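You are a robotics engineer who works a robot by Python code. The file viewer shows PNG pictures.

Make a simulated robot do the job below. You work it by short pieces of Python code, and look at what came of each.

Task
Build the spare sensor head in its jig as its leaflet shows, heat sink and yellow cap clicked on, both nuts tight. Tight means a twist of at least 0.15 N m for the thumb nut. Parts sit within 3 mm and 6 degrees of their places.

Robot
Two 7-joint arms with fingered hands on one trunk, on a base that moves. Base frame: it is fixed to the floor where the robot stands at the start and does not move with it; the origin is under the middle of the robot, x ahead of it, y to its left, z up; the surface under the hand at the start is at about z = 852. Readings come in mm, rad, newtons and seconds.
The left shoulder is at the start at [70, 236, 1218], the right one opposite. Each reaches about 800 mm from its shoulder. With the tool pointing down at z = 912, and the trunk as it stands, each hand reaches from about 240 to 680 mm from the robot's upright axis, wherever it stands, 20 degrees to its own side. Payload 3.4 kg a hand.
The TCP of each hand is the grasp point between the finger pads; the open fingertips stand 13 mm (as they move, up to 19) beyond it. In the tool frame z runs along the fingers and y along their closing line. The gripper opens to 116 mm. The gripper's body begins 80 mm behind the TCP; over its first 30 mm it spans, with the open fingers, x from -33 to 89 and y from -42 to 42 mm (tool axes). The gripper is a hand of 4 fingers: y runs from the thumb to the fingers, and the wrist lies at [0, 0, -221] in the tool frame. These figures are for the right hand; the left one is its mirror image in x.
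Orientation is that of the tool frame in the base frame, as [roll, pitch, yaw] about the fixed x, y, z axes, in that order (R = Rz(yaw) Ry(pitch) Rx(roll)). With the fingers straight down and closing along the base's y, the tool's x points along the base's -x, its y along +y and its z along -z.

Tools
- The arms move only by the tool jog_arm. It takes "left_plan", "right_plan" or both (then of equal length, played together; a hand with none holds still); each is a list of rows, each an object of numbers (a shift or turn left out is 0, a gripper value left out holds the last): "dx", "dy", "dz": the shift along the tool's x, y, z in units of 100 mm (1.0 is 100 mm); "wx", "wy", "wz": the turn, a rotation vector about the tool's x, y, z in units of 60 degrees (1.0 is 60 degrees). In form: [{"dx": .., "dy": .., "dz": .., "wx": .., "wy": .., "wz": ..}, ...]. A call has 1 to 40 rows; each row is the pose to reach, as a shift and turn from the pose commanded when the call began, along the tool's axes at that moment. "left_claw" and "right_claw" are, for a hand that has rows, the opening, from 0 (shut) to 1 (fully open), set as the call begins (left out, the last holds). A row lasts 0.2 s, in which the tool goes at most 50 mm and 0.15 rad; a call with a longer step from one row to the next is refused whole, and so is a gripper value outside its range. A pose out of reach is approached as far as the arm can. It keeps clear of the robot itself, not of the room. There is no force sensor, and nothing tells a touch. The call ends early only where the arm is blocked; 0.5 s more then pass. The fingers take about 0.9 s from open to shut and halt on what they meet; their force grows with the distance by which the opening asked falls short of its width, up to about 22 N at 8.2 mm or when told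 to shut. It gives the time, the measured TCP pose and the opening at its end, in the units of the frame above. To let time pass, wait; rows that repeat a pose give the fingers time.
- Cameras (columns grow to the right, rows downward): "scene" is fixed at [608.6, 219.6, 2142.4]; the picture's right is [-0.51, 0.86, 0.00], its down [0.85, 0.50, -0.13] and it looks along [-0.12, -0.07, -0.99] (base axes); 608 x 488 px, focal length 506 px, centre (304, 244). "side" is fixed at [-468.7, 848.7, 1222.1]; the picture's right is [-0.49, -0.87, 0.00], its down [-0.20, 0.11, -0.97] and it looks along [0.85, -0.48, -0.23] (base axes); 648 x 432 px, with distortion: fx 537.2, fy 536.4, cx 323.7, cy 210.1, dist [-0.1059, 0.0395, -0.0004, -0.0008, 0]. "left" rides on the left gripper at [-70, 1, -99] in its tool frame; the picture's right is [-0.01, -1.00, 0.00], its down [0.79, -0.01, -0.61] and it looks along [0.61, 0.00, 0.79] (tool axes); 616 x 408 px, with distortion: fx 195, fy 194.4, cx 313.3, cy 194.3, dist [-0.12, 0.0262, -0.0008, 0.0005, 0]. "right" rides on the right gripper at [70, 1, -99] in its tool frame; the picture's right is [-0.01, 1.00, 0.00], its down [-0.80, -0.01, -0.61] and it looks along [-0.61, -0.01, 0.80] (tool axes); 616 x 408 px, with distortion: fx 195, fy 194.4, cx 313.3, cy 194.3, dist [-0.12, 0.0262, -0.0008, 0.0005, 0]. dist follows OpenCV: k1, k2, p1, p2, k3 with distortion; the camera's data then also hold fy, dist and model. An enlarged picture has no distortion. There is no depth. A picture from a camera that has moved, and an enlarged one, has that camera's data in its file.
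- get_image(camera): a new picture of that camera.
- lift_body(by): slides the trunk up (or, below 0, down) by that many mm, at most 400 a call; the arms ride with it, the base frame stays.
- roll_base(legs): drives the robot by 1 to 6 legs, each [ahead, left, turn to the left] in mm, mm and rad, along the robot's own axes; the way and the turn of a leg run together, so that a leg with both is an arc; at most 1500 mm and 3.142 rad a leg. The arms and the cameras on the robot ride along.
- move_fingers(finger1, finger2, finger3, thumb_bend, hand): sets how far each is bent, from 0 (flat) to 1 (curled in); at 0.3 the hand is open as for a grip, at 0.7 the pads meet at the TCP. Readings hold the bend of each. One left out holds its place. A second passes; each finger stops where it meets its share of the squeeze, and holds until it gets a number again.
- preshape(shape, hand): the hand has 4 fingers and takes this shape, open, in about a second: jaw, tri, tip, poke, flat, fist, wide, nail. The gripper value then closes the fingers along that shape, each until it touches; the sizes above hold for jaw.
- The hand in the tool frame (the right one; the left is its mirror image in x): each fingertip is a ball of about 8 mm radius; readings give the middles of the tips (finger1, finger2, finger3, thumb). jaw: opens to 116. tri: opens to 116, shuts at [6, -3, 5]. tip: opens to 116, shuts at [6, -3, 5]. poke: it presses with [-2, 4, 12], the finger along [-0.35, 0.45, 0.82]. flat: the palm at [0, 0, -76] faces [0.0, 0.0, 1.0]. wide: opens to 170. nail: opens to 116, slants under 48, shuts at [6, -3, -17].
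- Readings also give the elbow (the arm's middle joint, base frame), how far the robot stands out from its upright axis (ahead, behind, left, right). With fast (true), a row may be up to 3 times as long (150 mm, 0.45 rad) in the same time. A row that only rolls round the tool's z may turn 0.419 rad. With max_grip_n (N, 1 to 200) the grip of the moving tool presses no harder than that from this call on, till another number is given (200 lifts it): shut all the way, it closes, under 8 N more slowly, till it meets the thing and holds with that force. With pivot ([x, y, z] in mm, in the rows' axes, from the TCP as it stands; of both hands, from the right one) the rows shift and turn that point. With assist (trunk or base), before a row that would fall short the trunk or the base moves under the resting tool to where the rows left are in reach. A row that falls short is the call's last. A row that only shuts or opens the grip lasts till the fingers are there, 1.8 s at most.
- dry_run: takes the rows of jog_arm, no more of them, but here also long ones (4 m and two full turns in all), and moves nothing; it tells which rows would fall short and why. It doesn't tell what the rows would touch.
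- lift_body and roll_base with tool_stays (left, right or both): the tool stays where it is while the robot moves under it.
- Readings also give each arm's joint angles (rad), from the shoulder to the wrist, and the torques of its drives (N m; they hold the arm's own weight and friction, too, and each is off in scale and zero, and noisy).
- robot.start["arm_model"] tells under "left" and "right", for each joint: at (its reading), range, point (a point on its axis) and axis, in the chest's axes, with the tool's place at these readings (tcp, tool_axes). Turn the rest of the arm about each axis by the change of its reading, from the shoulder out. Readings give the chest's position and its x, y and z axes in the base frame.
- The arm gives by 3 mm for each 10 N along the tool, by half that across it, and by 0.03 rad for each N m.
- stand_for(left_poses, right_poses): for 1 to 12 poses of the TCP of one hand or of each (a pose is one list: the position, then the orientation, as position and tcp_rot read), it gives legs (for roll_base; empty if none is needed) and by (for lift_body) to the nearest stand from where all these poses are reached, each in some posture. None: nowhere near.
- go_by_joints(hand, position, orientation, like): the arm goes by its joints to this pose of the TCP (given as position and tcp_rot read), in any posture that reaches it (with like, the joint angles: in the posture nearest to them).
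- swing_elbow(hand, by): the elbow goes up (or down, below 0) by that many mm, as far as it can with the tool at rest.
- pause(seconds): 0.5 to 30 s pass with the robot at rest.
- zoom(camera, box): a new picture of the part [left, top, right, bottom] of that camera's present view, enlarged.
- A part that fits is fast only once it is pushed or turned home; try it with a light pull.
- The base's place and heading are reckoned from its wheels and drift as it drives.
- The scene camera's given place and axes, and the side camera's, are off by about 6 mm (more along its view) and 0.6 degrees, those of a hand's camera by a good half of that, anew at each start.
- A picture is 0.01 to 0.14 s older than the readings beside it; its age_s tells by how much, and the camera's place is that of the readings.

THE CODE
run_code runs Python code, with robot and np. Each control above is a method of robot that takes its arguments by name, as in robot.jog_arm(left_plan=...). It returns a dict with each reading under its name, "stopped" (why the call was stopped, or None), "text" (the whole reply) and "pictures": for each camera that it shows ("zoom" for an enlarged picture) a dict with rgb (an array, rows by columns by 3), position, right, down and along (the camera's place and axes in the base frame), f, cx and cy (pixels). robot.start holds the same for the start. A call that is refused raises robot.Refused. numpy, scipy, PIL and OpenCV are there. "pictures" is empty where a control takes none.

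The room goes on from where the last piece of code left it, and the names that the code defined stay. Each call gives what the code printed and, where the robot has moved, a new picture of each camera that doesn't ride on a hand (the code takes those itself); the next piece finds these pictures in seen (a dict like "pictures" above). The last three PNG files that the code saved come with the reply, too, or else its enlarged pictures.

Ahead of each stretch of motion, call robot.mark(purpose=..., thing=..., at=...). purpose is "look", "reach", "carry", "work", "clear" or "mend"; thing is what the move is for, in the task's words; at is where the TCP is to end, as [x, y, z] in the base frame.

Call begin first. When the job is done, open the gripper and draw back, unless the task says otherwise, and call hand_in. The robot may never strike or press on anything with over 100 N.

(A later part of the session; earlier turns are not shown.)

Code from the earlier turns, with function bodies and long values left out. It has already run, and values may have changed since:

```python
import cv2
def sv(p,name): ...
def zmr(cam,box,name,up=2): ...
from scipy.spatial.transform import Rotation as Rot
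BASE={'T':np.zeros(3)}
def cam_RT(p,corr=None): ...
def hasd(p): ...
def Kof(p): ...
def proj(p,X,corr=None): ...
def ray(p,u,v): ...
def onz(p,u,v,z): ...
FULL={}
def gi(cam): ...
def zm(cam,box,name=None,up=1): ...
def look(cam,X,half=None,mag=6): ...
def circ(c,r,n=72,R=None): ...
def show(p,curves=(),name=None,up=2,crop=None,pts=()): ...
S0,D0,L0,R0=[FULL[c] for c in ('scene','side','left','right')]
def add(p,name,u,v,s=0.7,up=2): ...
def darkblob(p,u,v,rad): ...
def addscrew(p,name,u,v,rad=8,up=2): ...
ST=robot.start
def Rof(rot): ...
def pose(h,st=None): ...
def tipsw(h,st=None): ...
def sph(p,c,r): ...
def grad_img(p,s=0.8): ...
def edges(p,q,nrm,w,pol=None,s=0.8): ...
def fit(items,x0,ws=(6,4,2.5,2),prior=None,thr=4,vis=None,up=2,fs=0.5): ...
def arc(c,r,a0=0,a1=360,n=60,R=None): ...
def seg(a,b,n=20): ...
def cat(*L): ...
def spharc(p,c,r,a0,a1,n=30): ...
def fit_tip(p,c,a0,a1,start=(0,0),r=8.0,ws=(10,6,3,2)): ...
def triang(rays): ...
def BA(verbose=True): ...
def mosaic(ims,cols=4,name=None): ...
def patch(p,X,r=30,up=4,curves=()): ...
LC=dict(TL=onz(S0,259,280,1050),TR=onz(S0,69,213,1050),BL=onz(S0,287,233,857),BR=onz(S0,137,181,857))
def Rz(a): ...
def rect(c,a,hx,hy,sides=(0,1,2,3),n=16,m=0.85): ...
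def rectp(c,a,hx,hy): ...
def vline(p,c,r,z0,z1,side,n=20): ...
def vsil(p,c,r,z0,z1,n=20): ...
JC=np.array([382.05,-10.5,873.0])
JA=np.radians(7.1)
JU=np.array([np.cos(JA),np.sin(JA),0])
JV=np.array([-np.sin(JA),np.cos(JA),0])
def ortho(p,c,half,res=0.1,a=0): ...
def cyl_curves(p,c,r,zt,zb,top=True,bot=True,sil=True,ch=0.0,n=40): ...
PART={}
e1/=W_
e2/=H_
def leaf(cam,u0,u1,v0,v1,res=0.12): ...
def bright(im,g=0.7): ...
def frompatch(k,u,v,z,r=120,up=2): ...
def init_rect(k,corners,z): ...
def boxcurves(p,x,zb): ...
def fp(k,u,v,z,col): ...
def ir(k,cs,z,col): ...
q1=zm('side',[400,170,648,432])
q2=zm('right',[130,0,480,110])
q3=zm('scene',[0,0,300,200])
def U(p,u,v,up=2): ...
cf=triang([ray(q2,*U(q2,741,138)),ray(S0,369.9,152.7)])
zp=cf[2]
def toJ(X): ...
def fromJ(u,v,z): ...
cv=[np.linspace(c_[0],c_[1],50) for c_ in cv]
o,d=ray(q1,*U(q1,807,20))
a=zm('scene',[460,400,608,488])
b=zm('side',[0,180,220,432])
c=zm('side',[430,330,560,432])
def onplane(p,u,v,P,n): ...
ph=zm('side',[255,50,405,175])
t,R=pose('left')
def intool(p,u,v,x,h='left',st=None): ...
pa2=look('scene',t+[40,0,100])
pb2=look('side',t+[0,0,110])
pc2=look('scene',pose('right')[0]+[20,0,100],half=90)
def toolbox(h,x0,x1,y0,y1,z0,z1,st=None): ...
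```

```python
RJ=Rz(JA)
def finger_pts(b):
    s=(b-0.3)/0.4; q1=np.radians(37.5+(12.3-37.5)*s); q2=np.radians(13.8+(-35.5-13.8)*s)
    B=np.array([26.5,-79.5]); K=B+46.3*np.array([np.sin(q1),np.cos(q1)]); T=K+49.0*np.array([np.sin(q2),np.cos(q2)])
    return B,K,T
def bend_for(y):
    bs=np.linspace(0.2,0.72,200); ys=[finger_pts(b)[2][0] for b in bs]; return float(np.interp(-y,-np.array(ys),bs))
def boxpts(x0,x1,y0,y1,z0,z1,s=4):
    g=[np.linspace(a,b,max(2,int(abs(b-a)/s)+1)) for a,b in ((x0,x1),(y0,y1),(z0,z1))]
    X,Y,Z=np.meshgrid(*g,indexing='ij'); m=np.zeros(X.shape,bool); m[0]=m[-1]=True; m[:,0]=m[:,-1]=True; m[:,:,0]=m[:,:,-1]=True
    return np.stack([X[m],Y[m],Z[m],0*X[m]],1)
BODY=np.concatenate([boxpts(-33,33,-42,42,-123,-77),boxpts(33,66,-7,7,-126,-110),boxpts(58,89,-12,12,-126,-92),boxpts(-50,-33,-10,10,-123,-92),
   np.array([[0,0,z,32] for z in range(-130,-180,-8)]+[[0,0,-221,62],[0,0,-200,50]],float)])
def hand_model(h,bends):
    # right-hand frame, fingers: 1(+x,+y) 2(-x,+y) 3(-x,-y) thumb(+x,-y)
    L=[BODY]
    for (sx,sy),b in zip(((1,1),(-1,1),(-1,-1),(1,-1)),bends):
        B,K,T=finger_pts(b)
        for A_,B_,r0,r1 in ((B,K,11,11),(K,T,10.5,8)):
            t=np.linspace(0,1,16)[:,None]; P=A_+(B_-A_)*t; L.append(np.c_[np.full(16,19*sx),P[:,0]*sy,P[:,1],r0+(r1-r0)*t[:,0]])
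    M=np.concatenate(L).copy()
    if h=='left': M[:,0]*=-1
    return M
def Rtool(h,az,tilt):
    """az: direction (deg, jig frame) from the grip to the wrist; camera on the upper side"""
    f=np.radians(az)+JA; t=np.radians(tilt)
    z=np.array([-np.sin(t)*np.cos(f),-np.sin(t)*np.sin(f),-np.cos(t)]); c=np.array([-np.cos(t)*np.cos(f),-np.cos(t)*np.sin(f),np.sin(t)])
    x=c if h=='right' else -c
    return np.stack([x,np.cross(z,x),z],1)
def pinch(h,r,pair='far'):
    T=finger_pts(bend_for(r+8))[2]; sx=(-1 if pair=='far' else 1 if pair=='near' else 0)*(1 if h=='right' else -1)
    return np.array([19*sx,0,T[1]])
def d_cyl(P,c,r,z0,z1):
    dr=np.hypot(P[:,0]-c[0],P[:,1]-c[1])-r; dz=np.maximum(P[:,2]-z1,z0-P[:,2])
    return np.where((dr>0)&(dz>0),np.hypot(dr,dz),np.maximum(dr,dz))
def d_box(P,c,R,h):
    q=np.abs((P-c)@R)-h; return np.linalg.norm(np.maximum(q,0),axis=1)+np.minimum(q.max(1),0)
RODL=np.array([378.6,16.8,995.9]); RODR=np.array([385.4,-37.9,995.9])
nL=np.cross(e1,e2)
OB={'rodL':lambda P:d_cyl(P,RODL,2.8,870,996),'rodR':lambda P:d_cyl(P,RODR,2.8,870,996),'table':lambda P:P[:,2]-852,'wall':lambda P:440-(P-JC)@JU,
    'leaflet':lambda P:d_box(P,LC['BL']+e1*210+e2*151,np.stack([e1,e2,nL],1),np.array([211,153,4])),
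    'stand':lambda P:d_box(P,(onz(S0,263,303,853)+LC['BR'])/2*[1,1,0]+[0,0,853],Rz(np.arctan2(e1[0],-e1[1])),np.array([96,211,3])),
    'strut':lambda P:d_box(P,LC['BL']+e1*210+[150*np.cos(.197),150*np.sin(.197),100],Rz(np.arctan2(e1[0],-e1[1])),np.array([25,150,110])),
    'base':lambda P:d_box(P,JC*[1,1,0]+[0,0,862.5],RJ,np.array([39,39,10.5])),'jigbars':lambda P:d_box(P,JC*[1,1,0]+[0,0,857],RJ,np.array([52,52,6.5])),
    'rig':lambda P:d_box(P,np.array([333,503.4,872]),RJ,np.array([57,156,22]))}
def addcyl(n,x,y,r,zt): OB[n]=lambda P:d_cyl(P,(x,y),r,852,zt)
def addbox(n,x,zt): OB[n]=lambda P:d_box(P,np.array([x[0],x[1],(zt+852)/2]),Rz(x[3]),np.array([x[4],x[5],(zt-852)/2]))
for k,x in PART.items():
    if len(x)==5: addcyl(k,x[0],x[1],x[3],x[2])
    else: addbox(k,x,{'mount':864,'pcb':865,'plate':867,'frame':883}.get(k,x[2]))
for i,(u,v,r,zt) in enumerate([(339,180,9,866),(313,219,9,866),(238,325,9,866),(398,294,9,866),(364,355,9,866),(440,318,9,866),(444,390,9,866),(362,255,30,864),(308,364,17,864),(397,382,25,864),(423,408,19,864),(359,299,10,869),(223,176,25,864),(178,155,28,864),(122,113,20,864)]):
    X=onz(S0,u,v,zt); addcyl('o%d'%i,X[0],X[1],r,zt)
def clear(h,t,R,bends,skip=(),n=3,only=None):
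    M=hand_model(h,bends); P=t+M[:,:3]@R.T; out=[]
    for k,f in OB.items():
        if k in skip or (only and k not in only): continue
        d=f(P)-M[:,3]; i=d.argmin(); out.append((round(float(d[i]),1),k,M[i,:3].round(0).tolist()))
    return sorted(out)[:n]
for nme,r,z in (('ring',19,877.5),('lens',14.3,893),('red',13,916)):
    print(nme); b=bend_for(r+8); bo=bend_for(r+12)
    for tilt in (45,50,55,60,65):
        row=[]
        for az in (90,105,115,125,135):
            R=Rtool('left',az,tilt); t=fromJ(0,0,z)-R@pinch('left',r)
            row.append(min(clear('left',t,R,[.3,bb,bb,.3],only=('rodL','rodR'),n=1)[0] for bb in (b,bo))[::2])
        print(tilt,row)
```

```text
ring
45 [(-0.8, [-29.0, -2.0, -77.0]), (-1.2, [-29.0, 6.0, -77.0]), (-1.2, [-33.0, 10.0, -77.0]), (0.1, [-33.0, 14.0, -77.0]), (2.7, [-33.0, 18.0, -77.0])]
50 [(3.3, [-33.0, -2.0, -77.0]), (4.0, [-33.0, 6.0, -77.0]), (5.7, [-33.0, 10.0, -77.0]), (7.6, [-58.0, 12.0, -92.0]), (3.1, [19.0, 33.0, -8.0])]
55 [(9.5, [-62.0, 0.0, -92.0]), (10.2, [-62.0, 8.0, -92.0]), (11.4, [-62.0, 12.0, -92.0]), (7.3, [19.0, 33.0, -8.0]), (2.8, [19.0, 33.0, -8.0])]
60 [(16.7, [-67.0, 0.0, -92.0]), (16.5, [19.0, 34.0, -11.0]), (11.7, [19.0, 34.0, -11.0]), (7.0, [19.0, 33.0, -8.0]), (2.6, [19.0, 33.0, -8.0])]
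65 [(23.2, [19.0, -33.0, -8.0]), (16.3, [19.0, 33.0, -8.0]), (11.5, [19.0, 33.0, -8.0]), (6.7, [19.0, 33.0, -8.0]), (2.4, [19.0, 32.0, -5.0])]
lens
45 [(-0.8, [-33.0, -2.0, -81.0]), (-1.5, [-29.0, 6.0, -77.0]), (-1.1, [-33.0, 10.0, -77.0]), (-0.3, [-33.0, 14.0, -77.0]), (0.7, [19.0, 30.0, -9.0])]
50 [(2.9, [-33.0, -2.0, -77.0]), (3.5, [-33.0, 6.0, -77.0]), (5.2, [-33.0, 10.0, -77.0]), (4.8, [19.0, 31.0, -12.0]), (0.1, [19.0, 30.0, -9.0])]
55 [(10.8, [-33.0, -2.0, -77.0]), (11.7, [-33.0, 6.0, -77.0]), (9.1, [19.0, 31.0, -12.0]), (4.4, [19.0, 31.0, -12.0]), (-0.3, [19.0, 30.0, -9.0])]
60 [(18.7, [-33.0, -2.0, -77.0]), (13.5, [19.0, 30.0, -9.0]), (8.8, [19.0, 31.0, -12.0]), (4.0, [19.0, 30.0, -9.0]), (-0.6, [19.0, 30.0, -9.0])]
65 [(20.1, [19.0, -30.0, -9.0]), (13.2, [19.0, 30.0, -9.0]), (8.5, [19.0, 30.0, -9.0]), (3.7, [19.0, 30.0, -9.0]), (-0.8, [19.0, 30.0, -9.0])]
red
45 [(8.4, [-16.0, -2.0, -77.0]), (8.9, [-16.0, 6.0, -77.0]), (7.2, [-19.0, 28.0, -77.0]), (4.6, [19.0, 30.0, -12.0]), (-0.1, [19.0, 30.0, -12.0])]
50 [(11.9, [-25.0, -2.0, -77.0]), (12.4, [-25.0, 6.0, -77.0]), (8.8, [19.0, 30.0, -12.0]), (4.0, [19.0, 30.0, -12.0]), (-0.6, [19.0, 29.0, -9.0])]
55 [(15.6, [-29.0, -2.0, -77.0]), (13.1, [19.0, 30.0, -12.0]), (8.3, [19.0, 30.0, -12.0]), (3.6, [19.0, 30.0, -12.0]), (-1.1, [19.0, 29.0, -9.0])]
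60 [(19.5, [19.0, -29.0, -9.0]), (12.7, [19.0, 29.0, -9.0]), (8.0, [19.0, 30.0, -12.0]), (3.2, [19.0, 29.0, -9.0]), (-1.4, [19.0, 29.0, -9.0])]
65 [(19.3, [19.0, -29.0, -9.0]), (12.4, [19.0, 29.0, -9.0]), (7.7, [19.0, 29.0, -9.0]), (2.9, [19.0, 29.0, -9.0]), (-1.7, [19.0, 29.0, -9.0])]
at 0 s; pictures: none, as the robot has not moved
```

```python
from scipy.interpolate import CubicSpline
from scipy.spatial.transform import Slerp
AM=robot.start['arm_model']
def fk(h,q):
    m=AM[h]; P=[np.array(p,float) for p in m['point']]; A=[np.array(a,float)/np.linalg.norm(a) for a in m['axis']]
    R=np.eye(3); t=np.zeros(3); pts=[]; axs=[]
    for i in range(7):
        p=R@P[i]+t; a=R@A[i]; pts.append(p); axs.append(a)
        Ri=Rot.from_rotvec(a*(q[i]-m['at'][i])).as_matrix(); R=Ri@R; t=Ri@(t-p)+p
    return R@np.array(m['tcp'])+t,R@np.array(m['tool_axes']).T,np.array(pts),np.array(axs)
def chest(st=None):
    st=st or ST; return np.array(st['chest position'],float),np.array(st['chest axes'],float).T
def ik(h,t,R,q0,ch=None,elbow_z=None,it=80):
    c,C=ch or chest(); t=C.T@(t-c); R=C.T@R; q=np.array(q0,float); lo,hi=np.array(AM[h]['range']).T
    for k in range(it):
        p,Rq,pts,ax=fk(h,q); e=np.r_[(t-p)/300,Rot.from_matrix(R@Rq.T).as_rotvec()]
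        Jm=np.r_[np.cross(ax,p-pts).T/300,ax.T]
        if elbow_z is not None:
            je=np.r_[np.cross(ax[:3],pts[3]-pts[:3])[:,2],0,0,0,0]/300*0.1; Jm=np.r_[Jm,[je]]; e=np.r_[e,(elbow_z-c[2]-pts[3][2])/300*0.1]
        dq=Jm.T@np.linalg.solve(Jm@Jm.T+1e-4*np.eye(len(e)),e); dq*=min(1,0.3/(np.abs(dq).max()+1e-9)); q=np.clip(q+dq,lo+.02,hi-.02)
        if np.abs(dq).max()<1e-4: break
    p,Rq,pts,ax=fk(h,q)
    return q,np.linalg.norm(t-p)+100*Rot.from_matrix(R@Rq.T).magnitude(),pts@C.T+c
def w2r(t,R):
    b=BASE['T']; Rb=Rz(b[2]); return Rb.T@(np.array(t,float)-[b[0],b[1],0]),Rb.T@R
def wpose(h,st=None):
    t,R=pose(h,st); b=BASE['T']; Rb=Rz(b[2]); return Rb@t+[b[0],b[1],0],Rb@R
def path(start,wps,v=32,w=0.11,vend=None,nmin=2,blend=0.35):
    """smooth path through waypoints [(t,R),..]; v mm per row, w rad per row; eases in and out"""
    T=[np.array(start[0],float)]+[np.array(x[0],float) for x in wps]; Rs=[start[1]]+[x[1] for x in wps]
    d=[max(np.linalg.norm(T[i+1]-T[i])/v,Rot.from_matrix(Rs[i].T@Rs[i+1]).magnitude()/w,1e-3) for i in range(len(T)-1)]
    s=np.r_[0,np.cumsum(d)]; sl=Slerp(s,Rot.from_matrix(np.array(Rs))); T=np.array(T)
    def lin(x): return np.array([np.interp(x,s,T[:,k]) for k in range(3)]),sl(np.clip(x,0,s[-1]))
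    def at(x):
        for i in range(1,len(s)-1):
            b=blend*min(d[i-1],d[i])
            if abs(x-s[i])<b:
                u=(x-s[i]+b)/(2*b); (p0,r0),(p1,r1),(p2,r2)=lin(s[i]-b),lin(s[i]),lin(s[i]+b)
                ra=Slerp([0,1],Rot.concatenate([r0,r1]))(u); rb=Slerp([0,1],Rot.concatenate([r1,r2]))(u)
                return (1-u)**2*p0+2*u*(1-u)*p1+u*u*p2,Slerp([0,1],Rot.concatenate([ra,rb]))(u)
        return lin(x)
    L=s[-1]; ramp=min(3.0,L); n=max(nmin,int(np.ceil(L+ramp)))
    tt=np.arange(1,n+1)/n*(L+ramp)
    x=np.where(tt<ramp,tt**2/(2*ramp),np.where(tt>L,L-(L+ramp-tt)**2/(2*ramp),tt-ramp/2))
    return [(p,r.as_matrix()) for p,r in map(at,x)]
def rows(start,poses):
    t0,R0=start; out=[]
    for t,R in poses:
        d=R0.T@(t-t0)/100; w=Rot.from_matrix(R0.T@R).as_rotvec()/(np.pi/3)
        out.append(dict(zip(('dx','dy','dz','wx','wy','wz'),[round(float(a),5) for a in np.r_[d,w]])))
    return out
def check(h,poses,bends,skip=(),held=None,start=None):
    P=[start or wpose(h)]+list(poses); best={}
    for i in range(len(P)-1):
        for f in (0.5,1):
            t=P[i][0]+(P[i+1][0]-P[i][0])*f; R=Slerp([0,1],Rot.from_matrix([P[i][1],P[i+1][1]]))(f).as_matrix()
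            for d,k,m in clear(h,t,R,bends,skip,n=4):
                if k not in best or d<best[k][0]: best[k]=(d,k,i,m)
            if held is not None:
                Q=t+held@R.T
                for k,fo in OB.items():
                    if k in skip: continue
                    d=round(float(fo(Q).min()),1)
                    if 'h:'+k not in best or d<best['h:'+k][0]: best['h:'+k]=(d,'held:'+k,i)
    return sorted(best.values())[:6]
def predict(h,poses,q=None,ch=None):
    q=np.array(ST[h+'_joint angles']) if q is None else q; worst=0
    for t,R in poses:
        q,e,pts=ik(h,*w2r(t,R),q,ch); worst=max(worst,e)
    return q,worst,pts
def grip_pose(h,X,az,tilt,r,pair='far'):
    R=Rtool(h,az,tilt); return np.array(X,float)-R@pinch(h,r,pair),R
rg=np.r_[PART['ring'][:2],862.5]
for az in (130,145,160,175):
    g=grip_pose('left',rg,az,58,19); print(az,clear('left',*g,[.3,bend_for(33),bend_for(33),.3],skip=('ring',),n=4))
    pp=path(wpose('left'),[(g[0]+[0,0,60],g[1]),g]); print(len(pp),predict('left',pp)[:2],predict('left',pp)[2][[3,5]])
    print(robot.dry_run(left_plan=rows(wpose('left'),pp))['text'][:400])
```

```text
130 [(2.3, 'table', [19.0, 33.0, 11.0]), (7.3, 'frame', [50.0, -10.0, -92.0]), (10.3, 'o8', [19.0, 42.0, -24.0]), (25.1, 'brass', [19.0, -33.0, 11.0])]
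20 (array([ 0.78,  0.45, -0.59,  0.85, -1.58,  0.76, -2.65]), np.float64(1.4345536966958036e-05)) [[ 265.55  341.35 1055.13]
 [ 565.5   333.04 1001.42]]
every row is in reach
left fingertips at the last pose, as now bent (base frame): [[758.0, 241.0, 898.0], [743.0, 254.0, 866.0], [653.0, 158.0, 865.0], [668.0, 144.0, 898.0]]
145 [(2.3, 'table', [19.0, 33.0, 11.0]), (7.3, 'frame', [50.0, -10.0, -92.0]), (12.7, 'o8', [19.0, 40.0, -18.0]), (16.8, 'brass', [19.0, -33.0, 11.0])]
20 (array([ 0.71,  0.55, -0.74,  1.13, -1.99,  0.5 , -1.96]), np.float64(2.0334250773319352e-05)) [[ 244.03  363.19 1046.44]
 [ 537.32  293.38 1001.4 ]]
every row is in reach
left fingertips at the last pose, as now bent (base frame): [[746.0, 254.0, 898.0], [728.0, 264.0, 865.0], [666.0, 147.0, 865.0], [684.0, 138.0, 898.0]]
160 [(2.3, 'table', [19.0, 33.0, 11.0]), (7.3, 'frame', [50.0, -10.0, -92.0]), (9.9, 'brass', [19.0, -33.0, 11.0]), (17.7, 'o8', [19.0, 37.0, -5.0])]
20 (array([ 0.66,  0.53, -0.77,  1.26, -2.7 ,  0.55, -1.15]), np.float64(7.69186138871492e-06)) [[ 238.    357.15 1036.37]
 [ 520.38  247.79 1001.39]]
every row is in reach
left fingertips at the last pose, as now bent (base frame): [[731.0, 264.0, 898.0], [712.0, 268.0, 865.0], [682.0, 140.0, 865.0], [702.0, 135.0, 898.0]]
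175 [(2.3, 'table', [19.0, 33.0, 11.0]), (5.8, 'brass', [19.0, -34.0, 7.0]), (7.3, 'frame', [50.0, -10.0, -92.0]), (22.0, 'o8', [19.0, 33.0, 11.0])]
20 (array([ 1.58,  0.43, -2.36,  1.28, -2.84,  0.63,  0.51]), np.float64(10.960789010114414)) [[ 326.94  333.17 1199.78]
 [ 515.73  199.29 1001.39]]
every row is in reach
left fingertips at the last pose, as now bent (base frame): [[714.0, 270.0, 898.0], [694.0, 269.0, 865.0], [699.0, 137.0, 865.0], [719.0, 138.0, 898.0]]
at 0 s; pictures: scene, side
```

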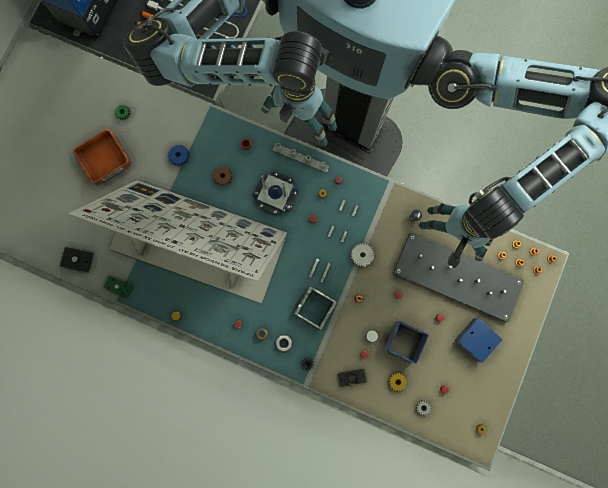

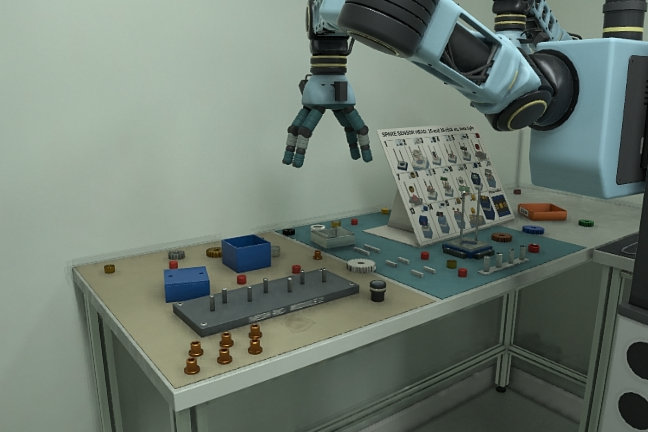

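```python
LOG=[]
def upd(r):
    global ST
    ST={**ST,**{k:v for k,v in r.items() if k not in('pictures','text')}}; ST['text']=r['text']
    if r.get('stopped'): print('STOPPED:',r['stopped'])
    FULL.pop('left',None); FULL.pop('right',None)
    return r
def perr(h,t,R):
    a,A=wpose(h); return (a-t).round(2),np.degrees(Rot.from_matrix(A@R.T).as_rotvec()).round(2)
def go(h,poses,claw=None,start=None,quiet=False,**kw):
    start=start or wpose(h); rr=rows(start,poses); assert len(rr)<=40,len(rr)
    a={h+'_plan':rr,**kw}
    if claw is not None: a[h+'_claw']=float(claw)
    r=upd(robot.jog_arm(**a)); LOG.append((h,poses[-1],dict(ST)))
    if not quiet: print(h,len(rr),'rows t=%.1f'%ST['time_s'],'at',toJ(wpose(h)[0]),'err',*perr(h,*poses[-1]),'grip',ST[h+'_grip_width'],'elbow',ST[h+'_elbow'],'chest',ST['chest position'][2])
    return r
def mark(purpose,thing,t): robot.mark(purpose=purpose,thing=thing,at=[round(float(a),1) for a in t])
_look=look
def look(cam,X,half=None,mag=6):
    if cam not in FULL: gi(cam)
    return _look(cam,X,half,mag)
TILT=57
g=grip_pose('left',rg,135,TILT,19); pre=(g[0]+[0,0,40],g[1])
s0=wpose('left')
pp=path(s0,[(g[0]+[-60,30,110],g[1]),pre],v=38,w=0.12)
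b4=[bend_for(40)]*4
print(len(pp),check('left',pp,b4),clear('left',*g,b4,skip=('ring',),n=4))
mark('reach','white ring (step 2)',g[0])
r=go('left',pp,claw=0.55); print(r['text'])
gi('left'); sv(cv2.resize(FULL['left']['rgb'],None,fx=2,fy=2),'a.png')
```

```text
16 [(34.8, 'ring', 15, [19.0, 40.0, 11.0]), (36.5, 'brass', 15, [19.0, -40.0, 11.0]), (38.7, 'frame', 15, [19.0, -46.0, -28.0]), (41.1, 'o8', 15, [19.0, 41.0, 4.0]), (58.8, 'wall', 13, [-19.0, 40.0, 11.0]), (113.9, 'leaflet', 11, [-19.0, -45.0, -22.0])] [(2.3, 'table', [19.0, 40.0, 11.0]), (8.7, 'frame', [19.0, -43.0, -46.0]), (8.9, 'o8', [19.0, 44.0, -19.0]), (18.7, 'brass', [-19.0, -40.0, 11.0])]
left 16 rows t=4.4 at [343.85 172.02 924.2 ] err [-1.5  -2.41  0.24] [-0.06  0.25  0.02] grip 63.7 elbow [255.3, 372.5, 1063.2] chest 1216.9
time_s: 4.4
left_position: [702.0, 202.7, 924.2]
left_tcp_rot: [-3.135, 0.992, 2.486]
left_grip_width: 63.7
left_shape: jaw
left_bend: [0.48, 0.48, 0.48, 0.48]
left_fingertips: [[-18.9, 40.2, 4.7], [19.0, 39.6, 6.0], [19.2, -39.4, 5.3], [-18.8, -39.7, 4.9]]
left_joint angles: [0.789, 0.592, -0.719, 1.131, -1.735, 0.689, -2.229]
left_joint torques: [11.92, 3.71, 4.28, 3.5, 0.28, -0.55, -0.01]
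left_elbow: [255.3, 372.5, 1063.2]
right_position: [285.3, 8.0, 1193.6]
right_tcp_rot: [-3.141, 0.0, 3.139]
right_grip_width: 116.1
right_shape: jaw
right_bend: [0.3, 0.3, 0.3, 0.3]
right_fingertips: [[19.3, 66.0, 5.3], [-19.3, 65.9, 5.0], [-19.5, -66.0, 5.5], [19.2, -65.8, 4.9]]
right_joint angles: [1.752, 0.182, -1.065, 1.922, -1.189, 1.998, -2.841]
right_joint torques: [10.0, 1.66, 4.89, -1.06, -0.06, 0.05, -0.07]
right_elbow: [337.3, -260.4, 1283.0]
left joints allow a turn about the tool's z of: [0.698, -5.411]
trunk travel left (down, up): [-725.0, 215.0]
robot x, y, heading: [0.4, 1.4, -0.003]
stands out: [751.0, 263.0, 448.0, 326.0]
chest position: [2.7, 0.8, 1216.9]
chest axes: [[1.0, 0.0, -0.0029], [0.0, 1.0, -0.001], [0.0029, 0.001, 1.0]]
at 4 s; pictures: scene, side, a.png
```

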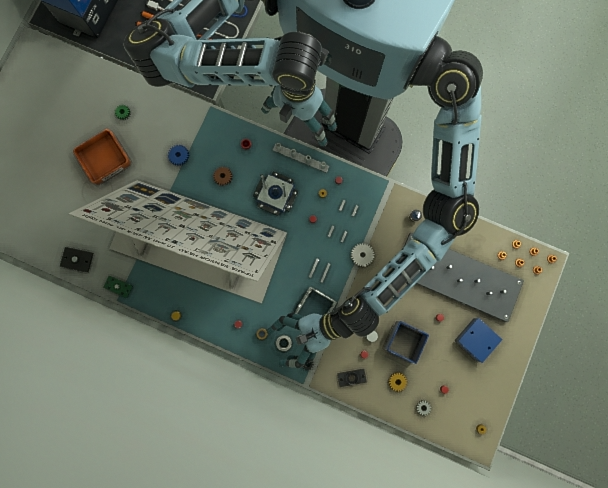

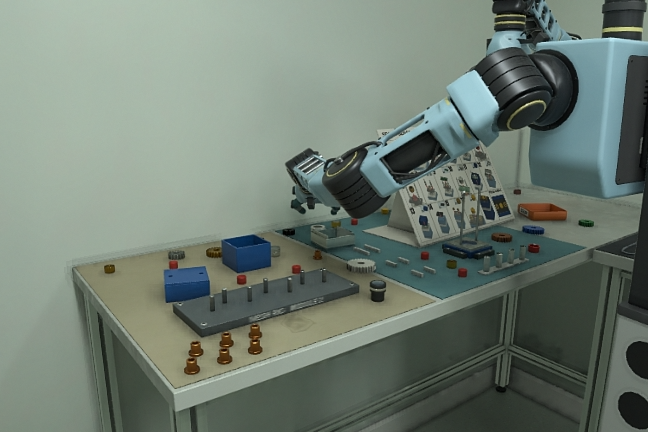

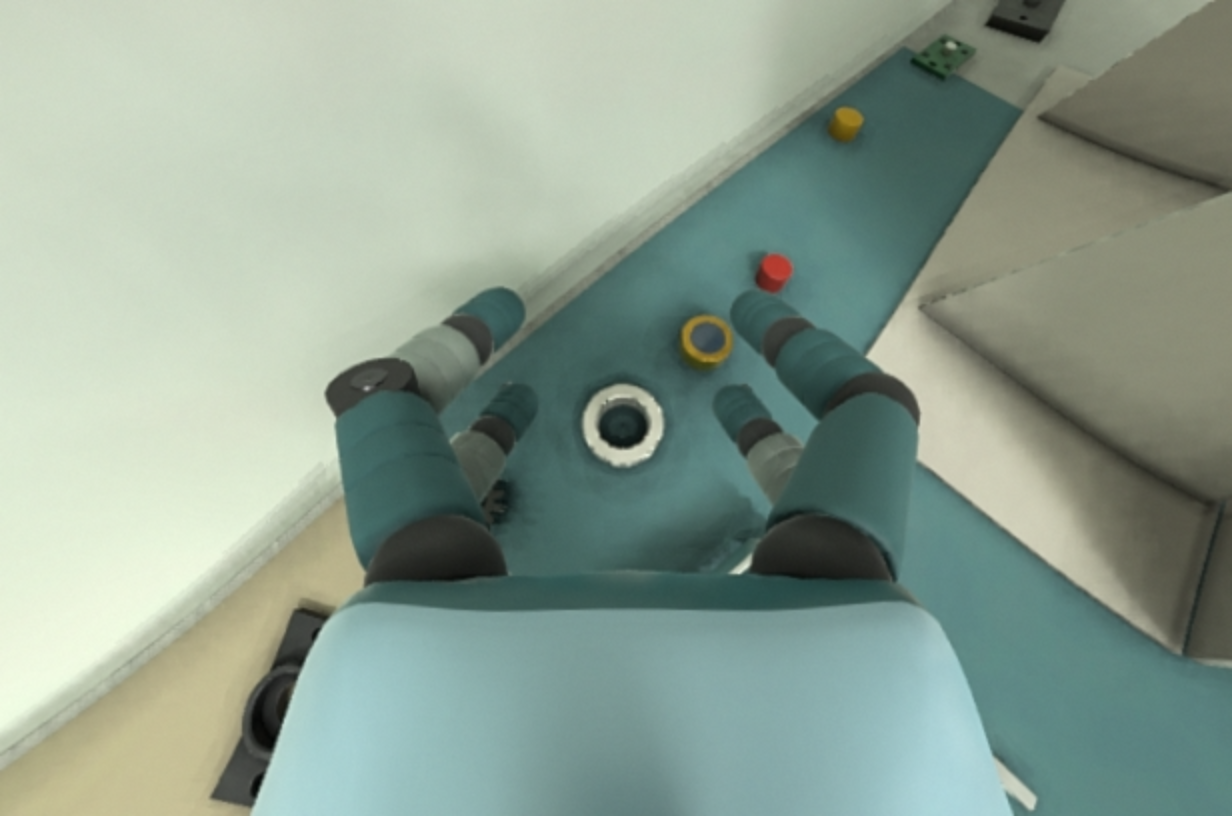

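```python
x0=PART['ring']
pl=look('left',x0[:3],half=35)
x=fit([(pl,lambda x:arc(x[:3],18.9))],x0[:3],ws=(12,8,4,2)); print('ring',x,x-x0[:3],fit.info)
x2=fit([(pl,lambda x:arc([x[0],x[1],865],x[2]))],[*x[:2],19],ws=(4,2)); print(x2,fit.info)
show(pl,[circ(x0[:3],19),circ(x,18.9)],'a.png')
pb_=look('left',PART['brass'][:3]); xb=fit([(pb_,lambda x,p=pb_:cyl_curves(p,x[:2],12.8,x[2],x[2]-11.8,ch=.5))],PART['brass'][:3],ws=(12,8,4,2)); print('brass',xb-PART['brass'][:3],fit.info)
tw=tipsw('left'); ps=look('scene',tw.mean(0)); show(ps,[sph(ps,t,8) for t in tw],'b.png')
pq=look('side',tw.mean(0)); pq2=look('left',PART['pcb'][:3]); pq3=look('left',PART['cap'][:3]); pq4=look('left',PART['mount'][:3])
mosaic([show(pq,[sph(pq,t,8) for t in tw],up=1),show(pq2,[rectp(PART['pcb'][:3],*PART['pcb'][3:6]),rectp(PART['plate'][:3],*PART['plate'][3:6])],up=1),show(pq3,[circ(PART['cap'][:3],10.5)],up=1),show(pq4,[rectp(PART['mount'][:3],*PART['mount'][3:6])],up=1)],2,'c.png');
```

```text
ring [700.32 205.45 864.73] [-1.72 -0.79 -0.28] [(59, 60, 0.24)]
[700.27 205.5   18.87] [(59, 60, 0.23)]
brass [-2.33  0.54  1.65] [(95, 96, 0.35)]
at 4 s; pictures: a.png, b.png, c.png
```

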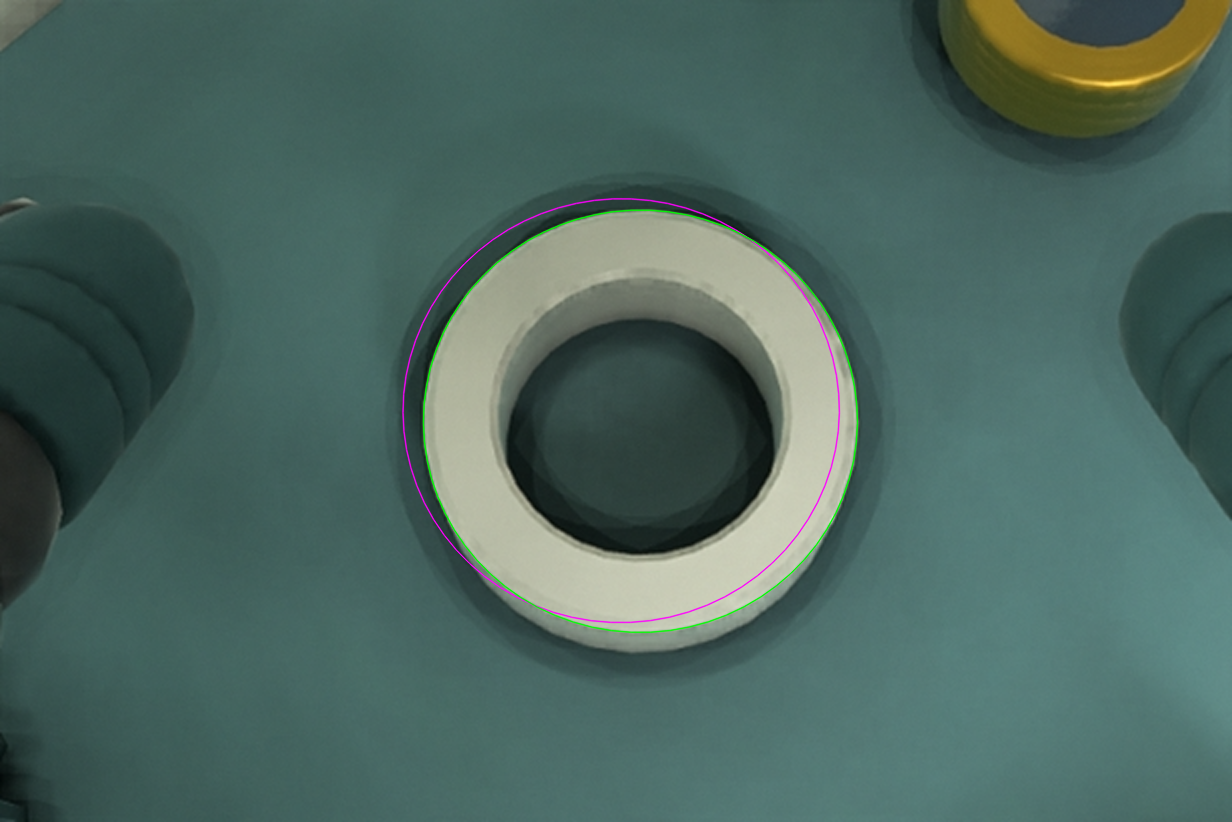

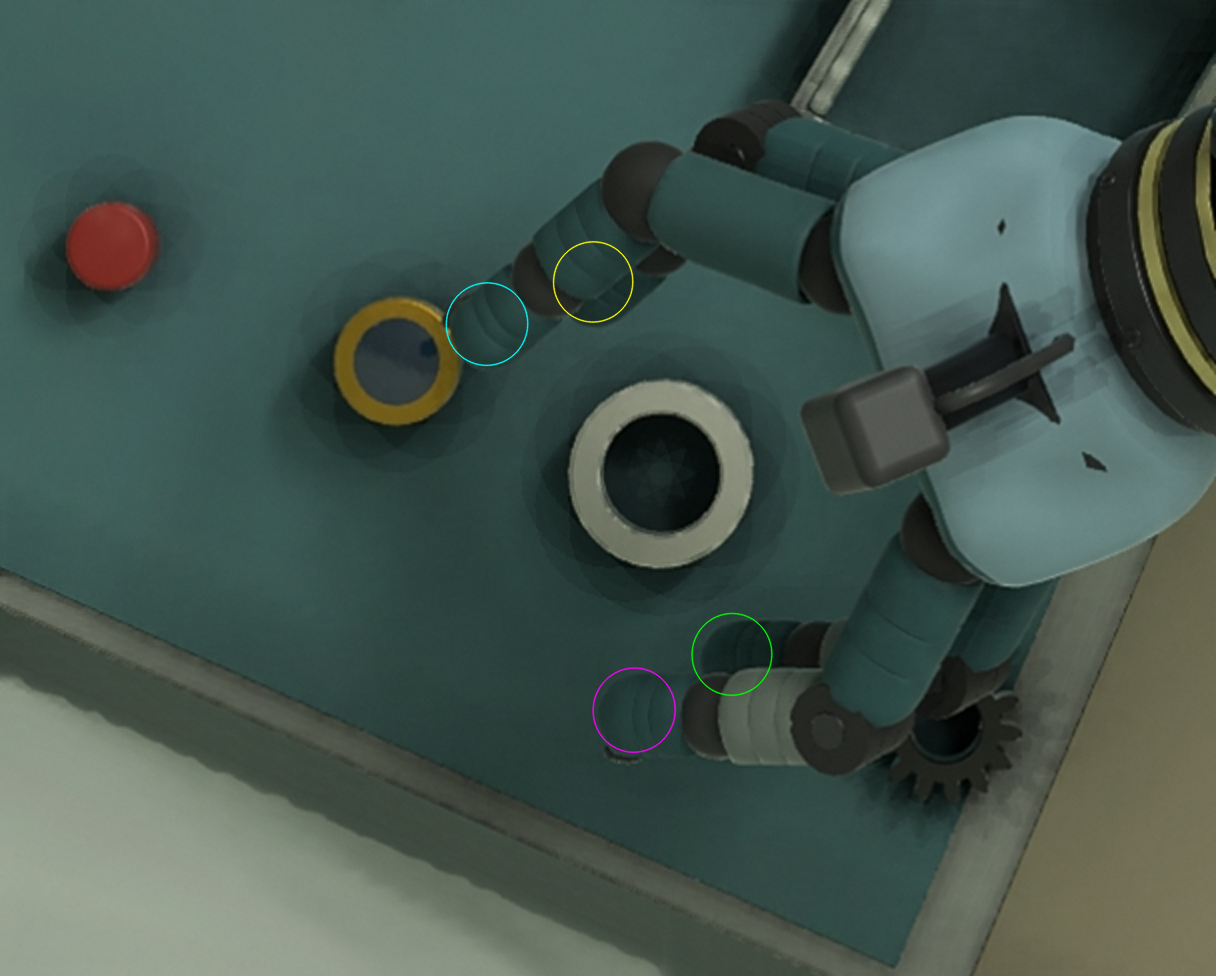

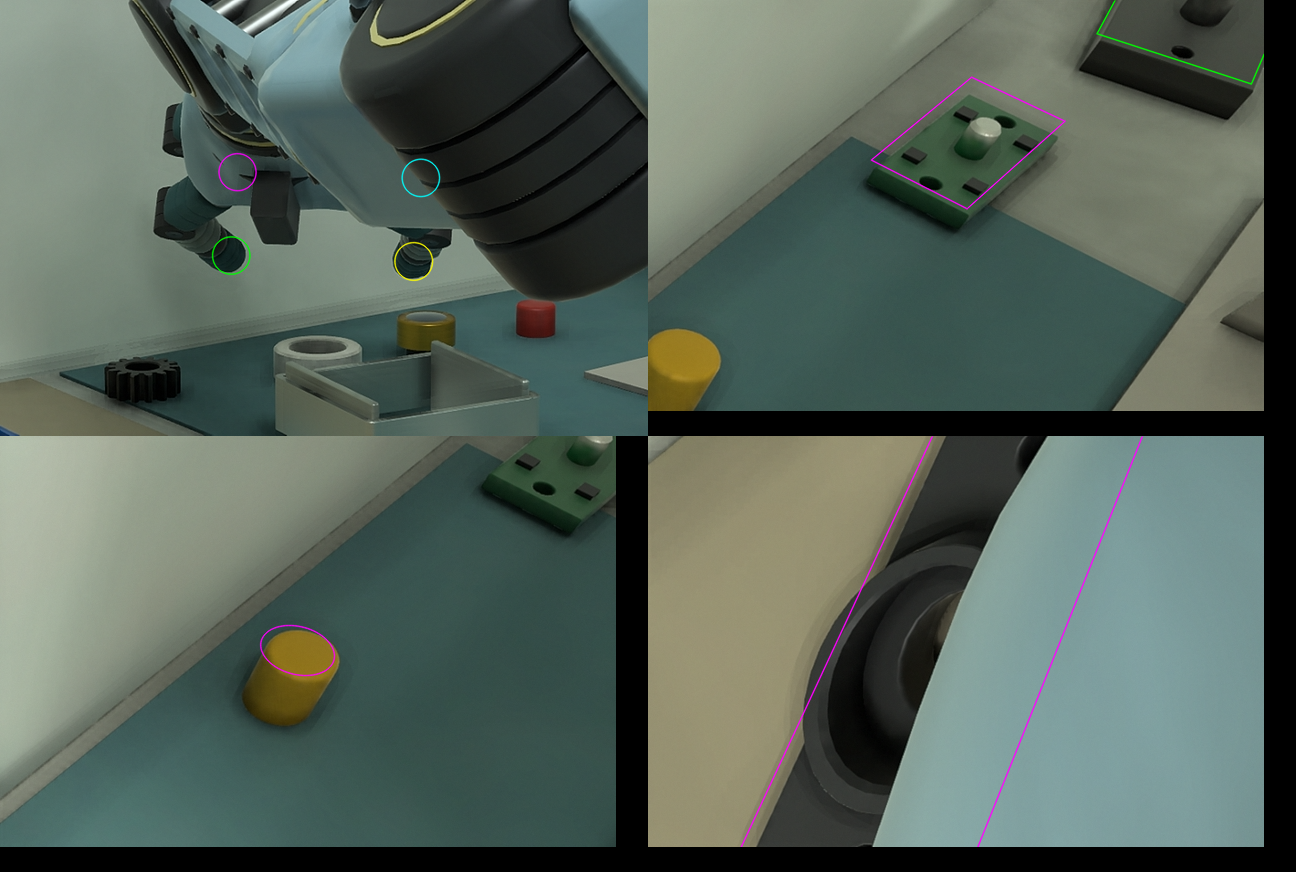

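```python
def finger_pts(b):
    y=66.2-(b-0.3)/0.4*58.2; B=np.array([26.5,-79.5]); T=np.array([y,5.2]); d=T-B; Rr=min(np.linalg.norm(d),95.2)
    a=np.arctan2(d[0],d[1])+np.arccos((46.3**2+Rr**2-49**2)/(2*46.3*Rr)); return B,B+46.3*np.array([np.sin(a),np.cos(a)]),T
def bend_for(y): return 0.3+(66.2-y)/58.2*0.4
t_,R_=pose('left'); nom=np.array([[19,39.8,5.2],[19,-39.8,5.2]])@R_.T+t_
for c_,rg_ in zip(nom,((-20,120),(40,170))):
    cc,x=fit_tip(pq,c_,*rg_,ws=(5,3,2)); print(cc-c_,fit.info)
rg=np.array([700.3,205.5,862.4])
g=grip_pose('left',rg,135,TILT,19)
print(clear('left',*g,[.48]*4,skip=('ring',),n=4))
pp=path(wpose('left'),[g],v=14)
r=go('left',pp)
tw=tipsw('left'); print(tw)
pl=look('left',rg,half=45); x=fit([(pl,lambda x:arc([x[0],x[1],865],x[2]))],[*rg[:2],18.9],ws=(6,4,2)); print(x,fit.info)
show(pl,[circ([x[0],x[1],865],x[2])]+[sph(pl,t,8) for t in tw[1:3]],'a.png')
pq=look('side',rg); show(pq,[sph(pq,t,8) for t in tw[1:3]],'b.png');
```

```text
[0.83 1.35 0.52] [(30, 30, 0.21)]
[0.8  1.19 0.38] [(27, 30, 0.28)]
[(2.4, 'table', [19.0, 40.0, 5.0]), (4.6, 'frame', [19.0, -52.0, -44.0]), (7.2, 'o8', [19.0, 48.0, -23.0]), (19.2, 'brass', [-19.0, -40.0, 5.0])]
left 7 rows t=6.2 at [347.46 169.45 881.3 ] err [ 0.88 -1.22  0.13] [ 0.24 -0.13 -0.11] grip 63.7 elbow [258.2, 352.8, 1053.2] chest 1216.9
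[[741.84 223.45 894.77]
 [726.14 235.16 862.29]
 [676.94 173.34 862.13]
 [692.73 160.43 894.2 ]]
[701.66 206.22  18.89] [(57, 60, 0.2)]
at 6 s; pictures: scene, side, a.png, b.png
```

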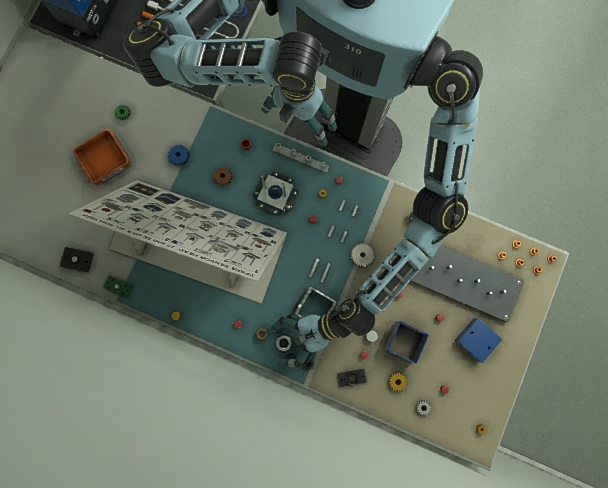

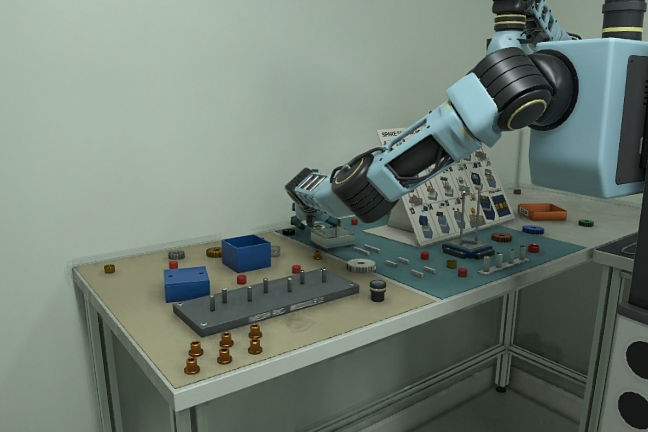

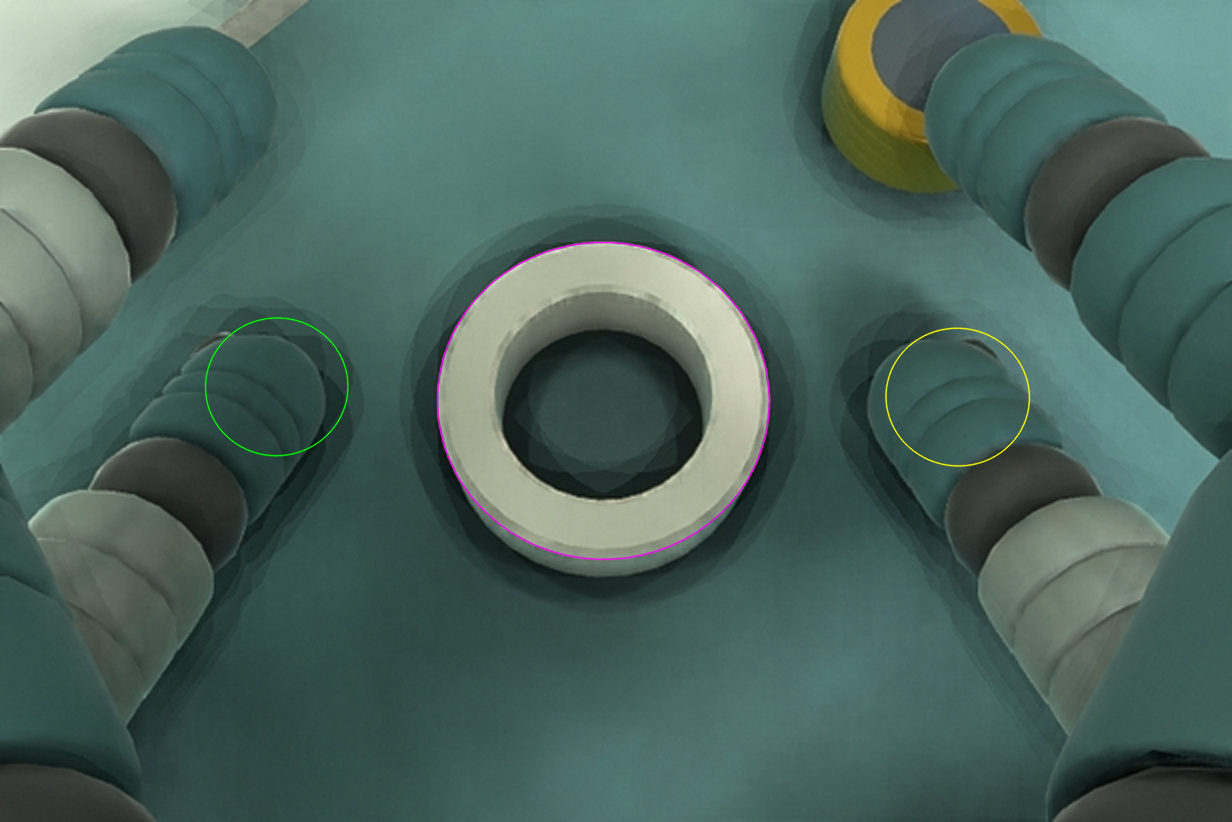

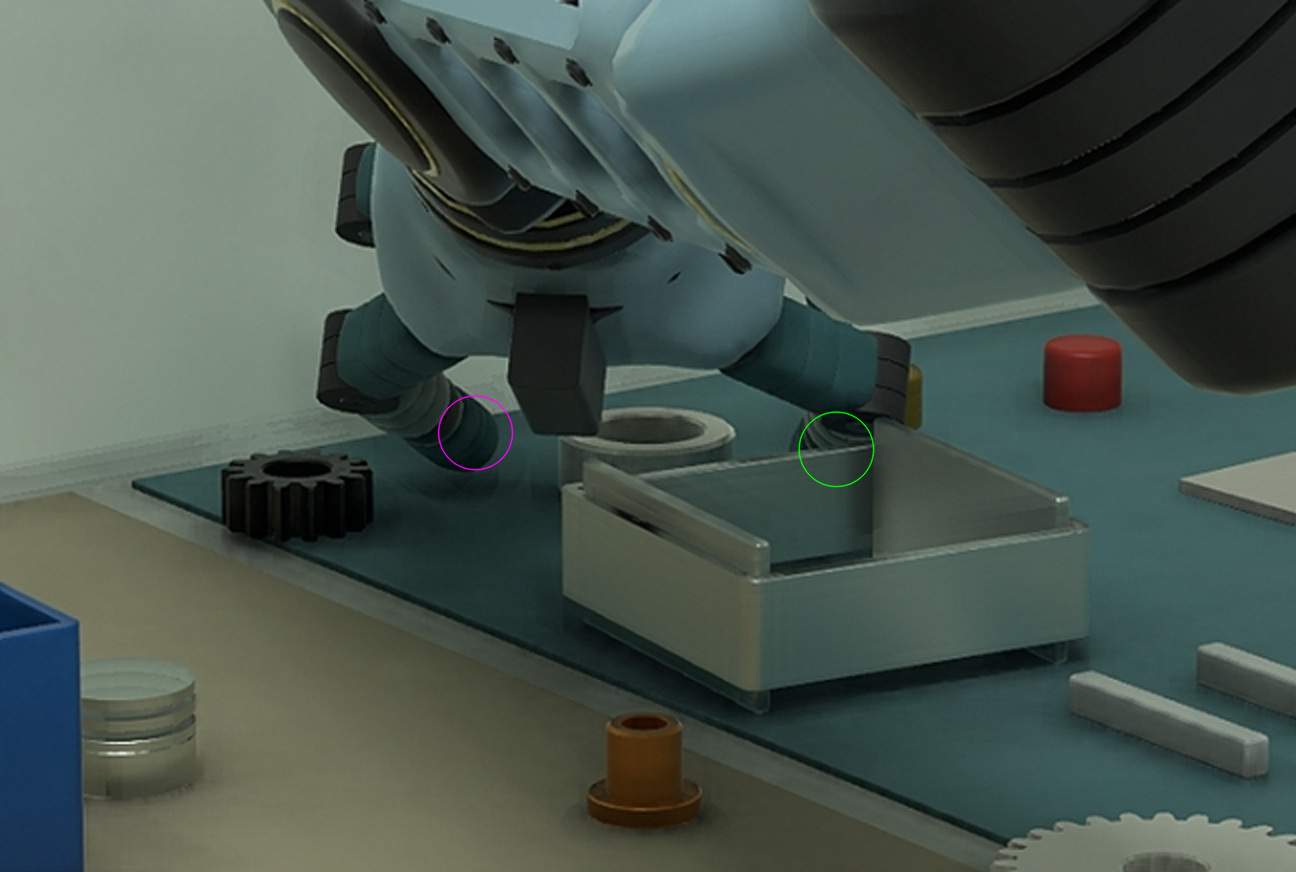

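```python
def mount(p,st,h):
    t,R=pose(h,st); Rc=np.stack([p['right'],p['down'],p['along']],1); return R.T@(np.array(p['position'])-t),R.T@Rc
m0=mount(L0,robot.start,'left'); 
for p,st in ((L0,robot.start),(pb_,LOG[0][2]),(pl,LOG[1][2])):
    m=mount(p,st,'left'); print(m[0],np.degrees(Rot.from_matrix(m[1]@m0[1].T).as_rotvec()),st['left_position'],st['left_tcp_rot'],p['age_s'])
r=robot.get_image(camera='left'); print({k:v for k,v in r.items() if k!='pictures'}); print(r['pictures']['left']['position'],pl['position'])
print(ST['text'])
for st in (robot.start,LOG[0][2],LOG[1][2]):
    t,R,_,_=fk('left',st['left_joint angles']); c,C=chest(st); print(C@t+c-st['left_position'],np.degrees(Rot.from_matrix(C@R@Rof(st['left_tcp_rot']).T).as_rotvec()))
```

```text
[-70.8   -0.24 -97.7 ] [ 0. -0. -0.] [307.7, 402.1, 1105.6] [-3.141, 0.0, -3.139] 0.046
[-69.79  -0.13 -98.68] [-0.06  0.1   0.03] [702.0, 202.7, 924.2] [-3.135, 0.992, 2.486] 0.046
[-69.12   2.35 -98.75] [-0.06  0.03 -0.11] [705.9, 200.6, 881.3] [3.133, 0.994, 2.471] 0.039
{'stopped': None, 'text': 'taken', 'taken': ''}
[671.5 229.8 993.1] [671.5 229.8 993.1]
time_s: 6.2
left_position: [705.9, 200.6, 881.3]
left_tcp_rot: [3.133, 0.994, 2.471]
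left_grip_width: 63.7
left_shape: jaw
left_bend: [0.48, 0.48, 0.48, 0.48]
left_fingertips: [[-18.9, 40.2, 4.7], [19.0, 39.6, 6.0], [19.2, -39.4, 5.3], [-18.8, -39.7, 4.9]]
left_joint angles: [0.766, 0.508, -0.703, 0.972, -1.656, 0.637, -2.423]
left_joint torques: [12.49, 2.23, 3.81, 3.31, 0.37, -0.59, -0.05]
left_elbow: [258.2, 352.8, 1053.2]
right_position: [285.3, 8.0, 1193.6]
right_tcp_rot: [-3.141, 0.0, 3.141]
right_grip_width: 116.1
right_shape: jaw
right_bend: [0.3, 0.3, 0.3, 0.3]
right_fingertips: [[19.3, 66.0, 5.3], [-19.3, 65.9, 5.0], [-19.5, -66.0, 5.5], [19.2, -65.8, 4.9]]
right_joint angles: [1.752, 0.182, -1.065, 1.922, -1.189, 1.998, -2.841]
right_joint torques: [9.66, 1.5, 4.75, -1.09, -0.15, 0.01, -0.04]
right_elbow: [337.3, -260.4, 1283.0]
left joints allow a turn about the tool's z of: [0.524, -5.585]
trunk travel left (down, up): [-725.0, 215.0]
robot x, y, heading: [0.4, 1.4, -0.003]
stands out: [754.0, 263.0, 427.0, 326.0]
chest position: [2.8, 0.7, 1216.9]
chest axes: [[1.0, 0.0, -0.003], [0.0, 1.0, -0.0009], [0.003, 0.0009, 1.0]]
[-1.6  -2.74 -0.47] [ 0.01 -0.08 -0.15]
[-2.44 -0.97  0.57] [ 0.12 -0.11  0.11]
[-2.86  0.09 -0.83] [ 0.06 -0.1   0.05]
at 6 s; pictures: none, as the robot has not moved
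```

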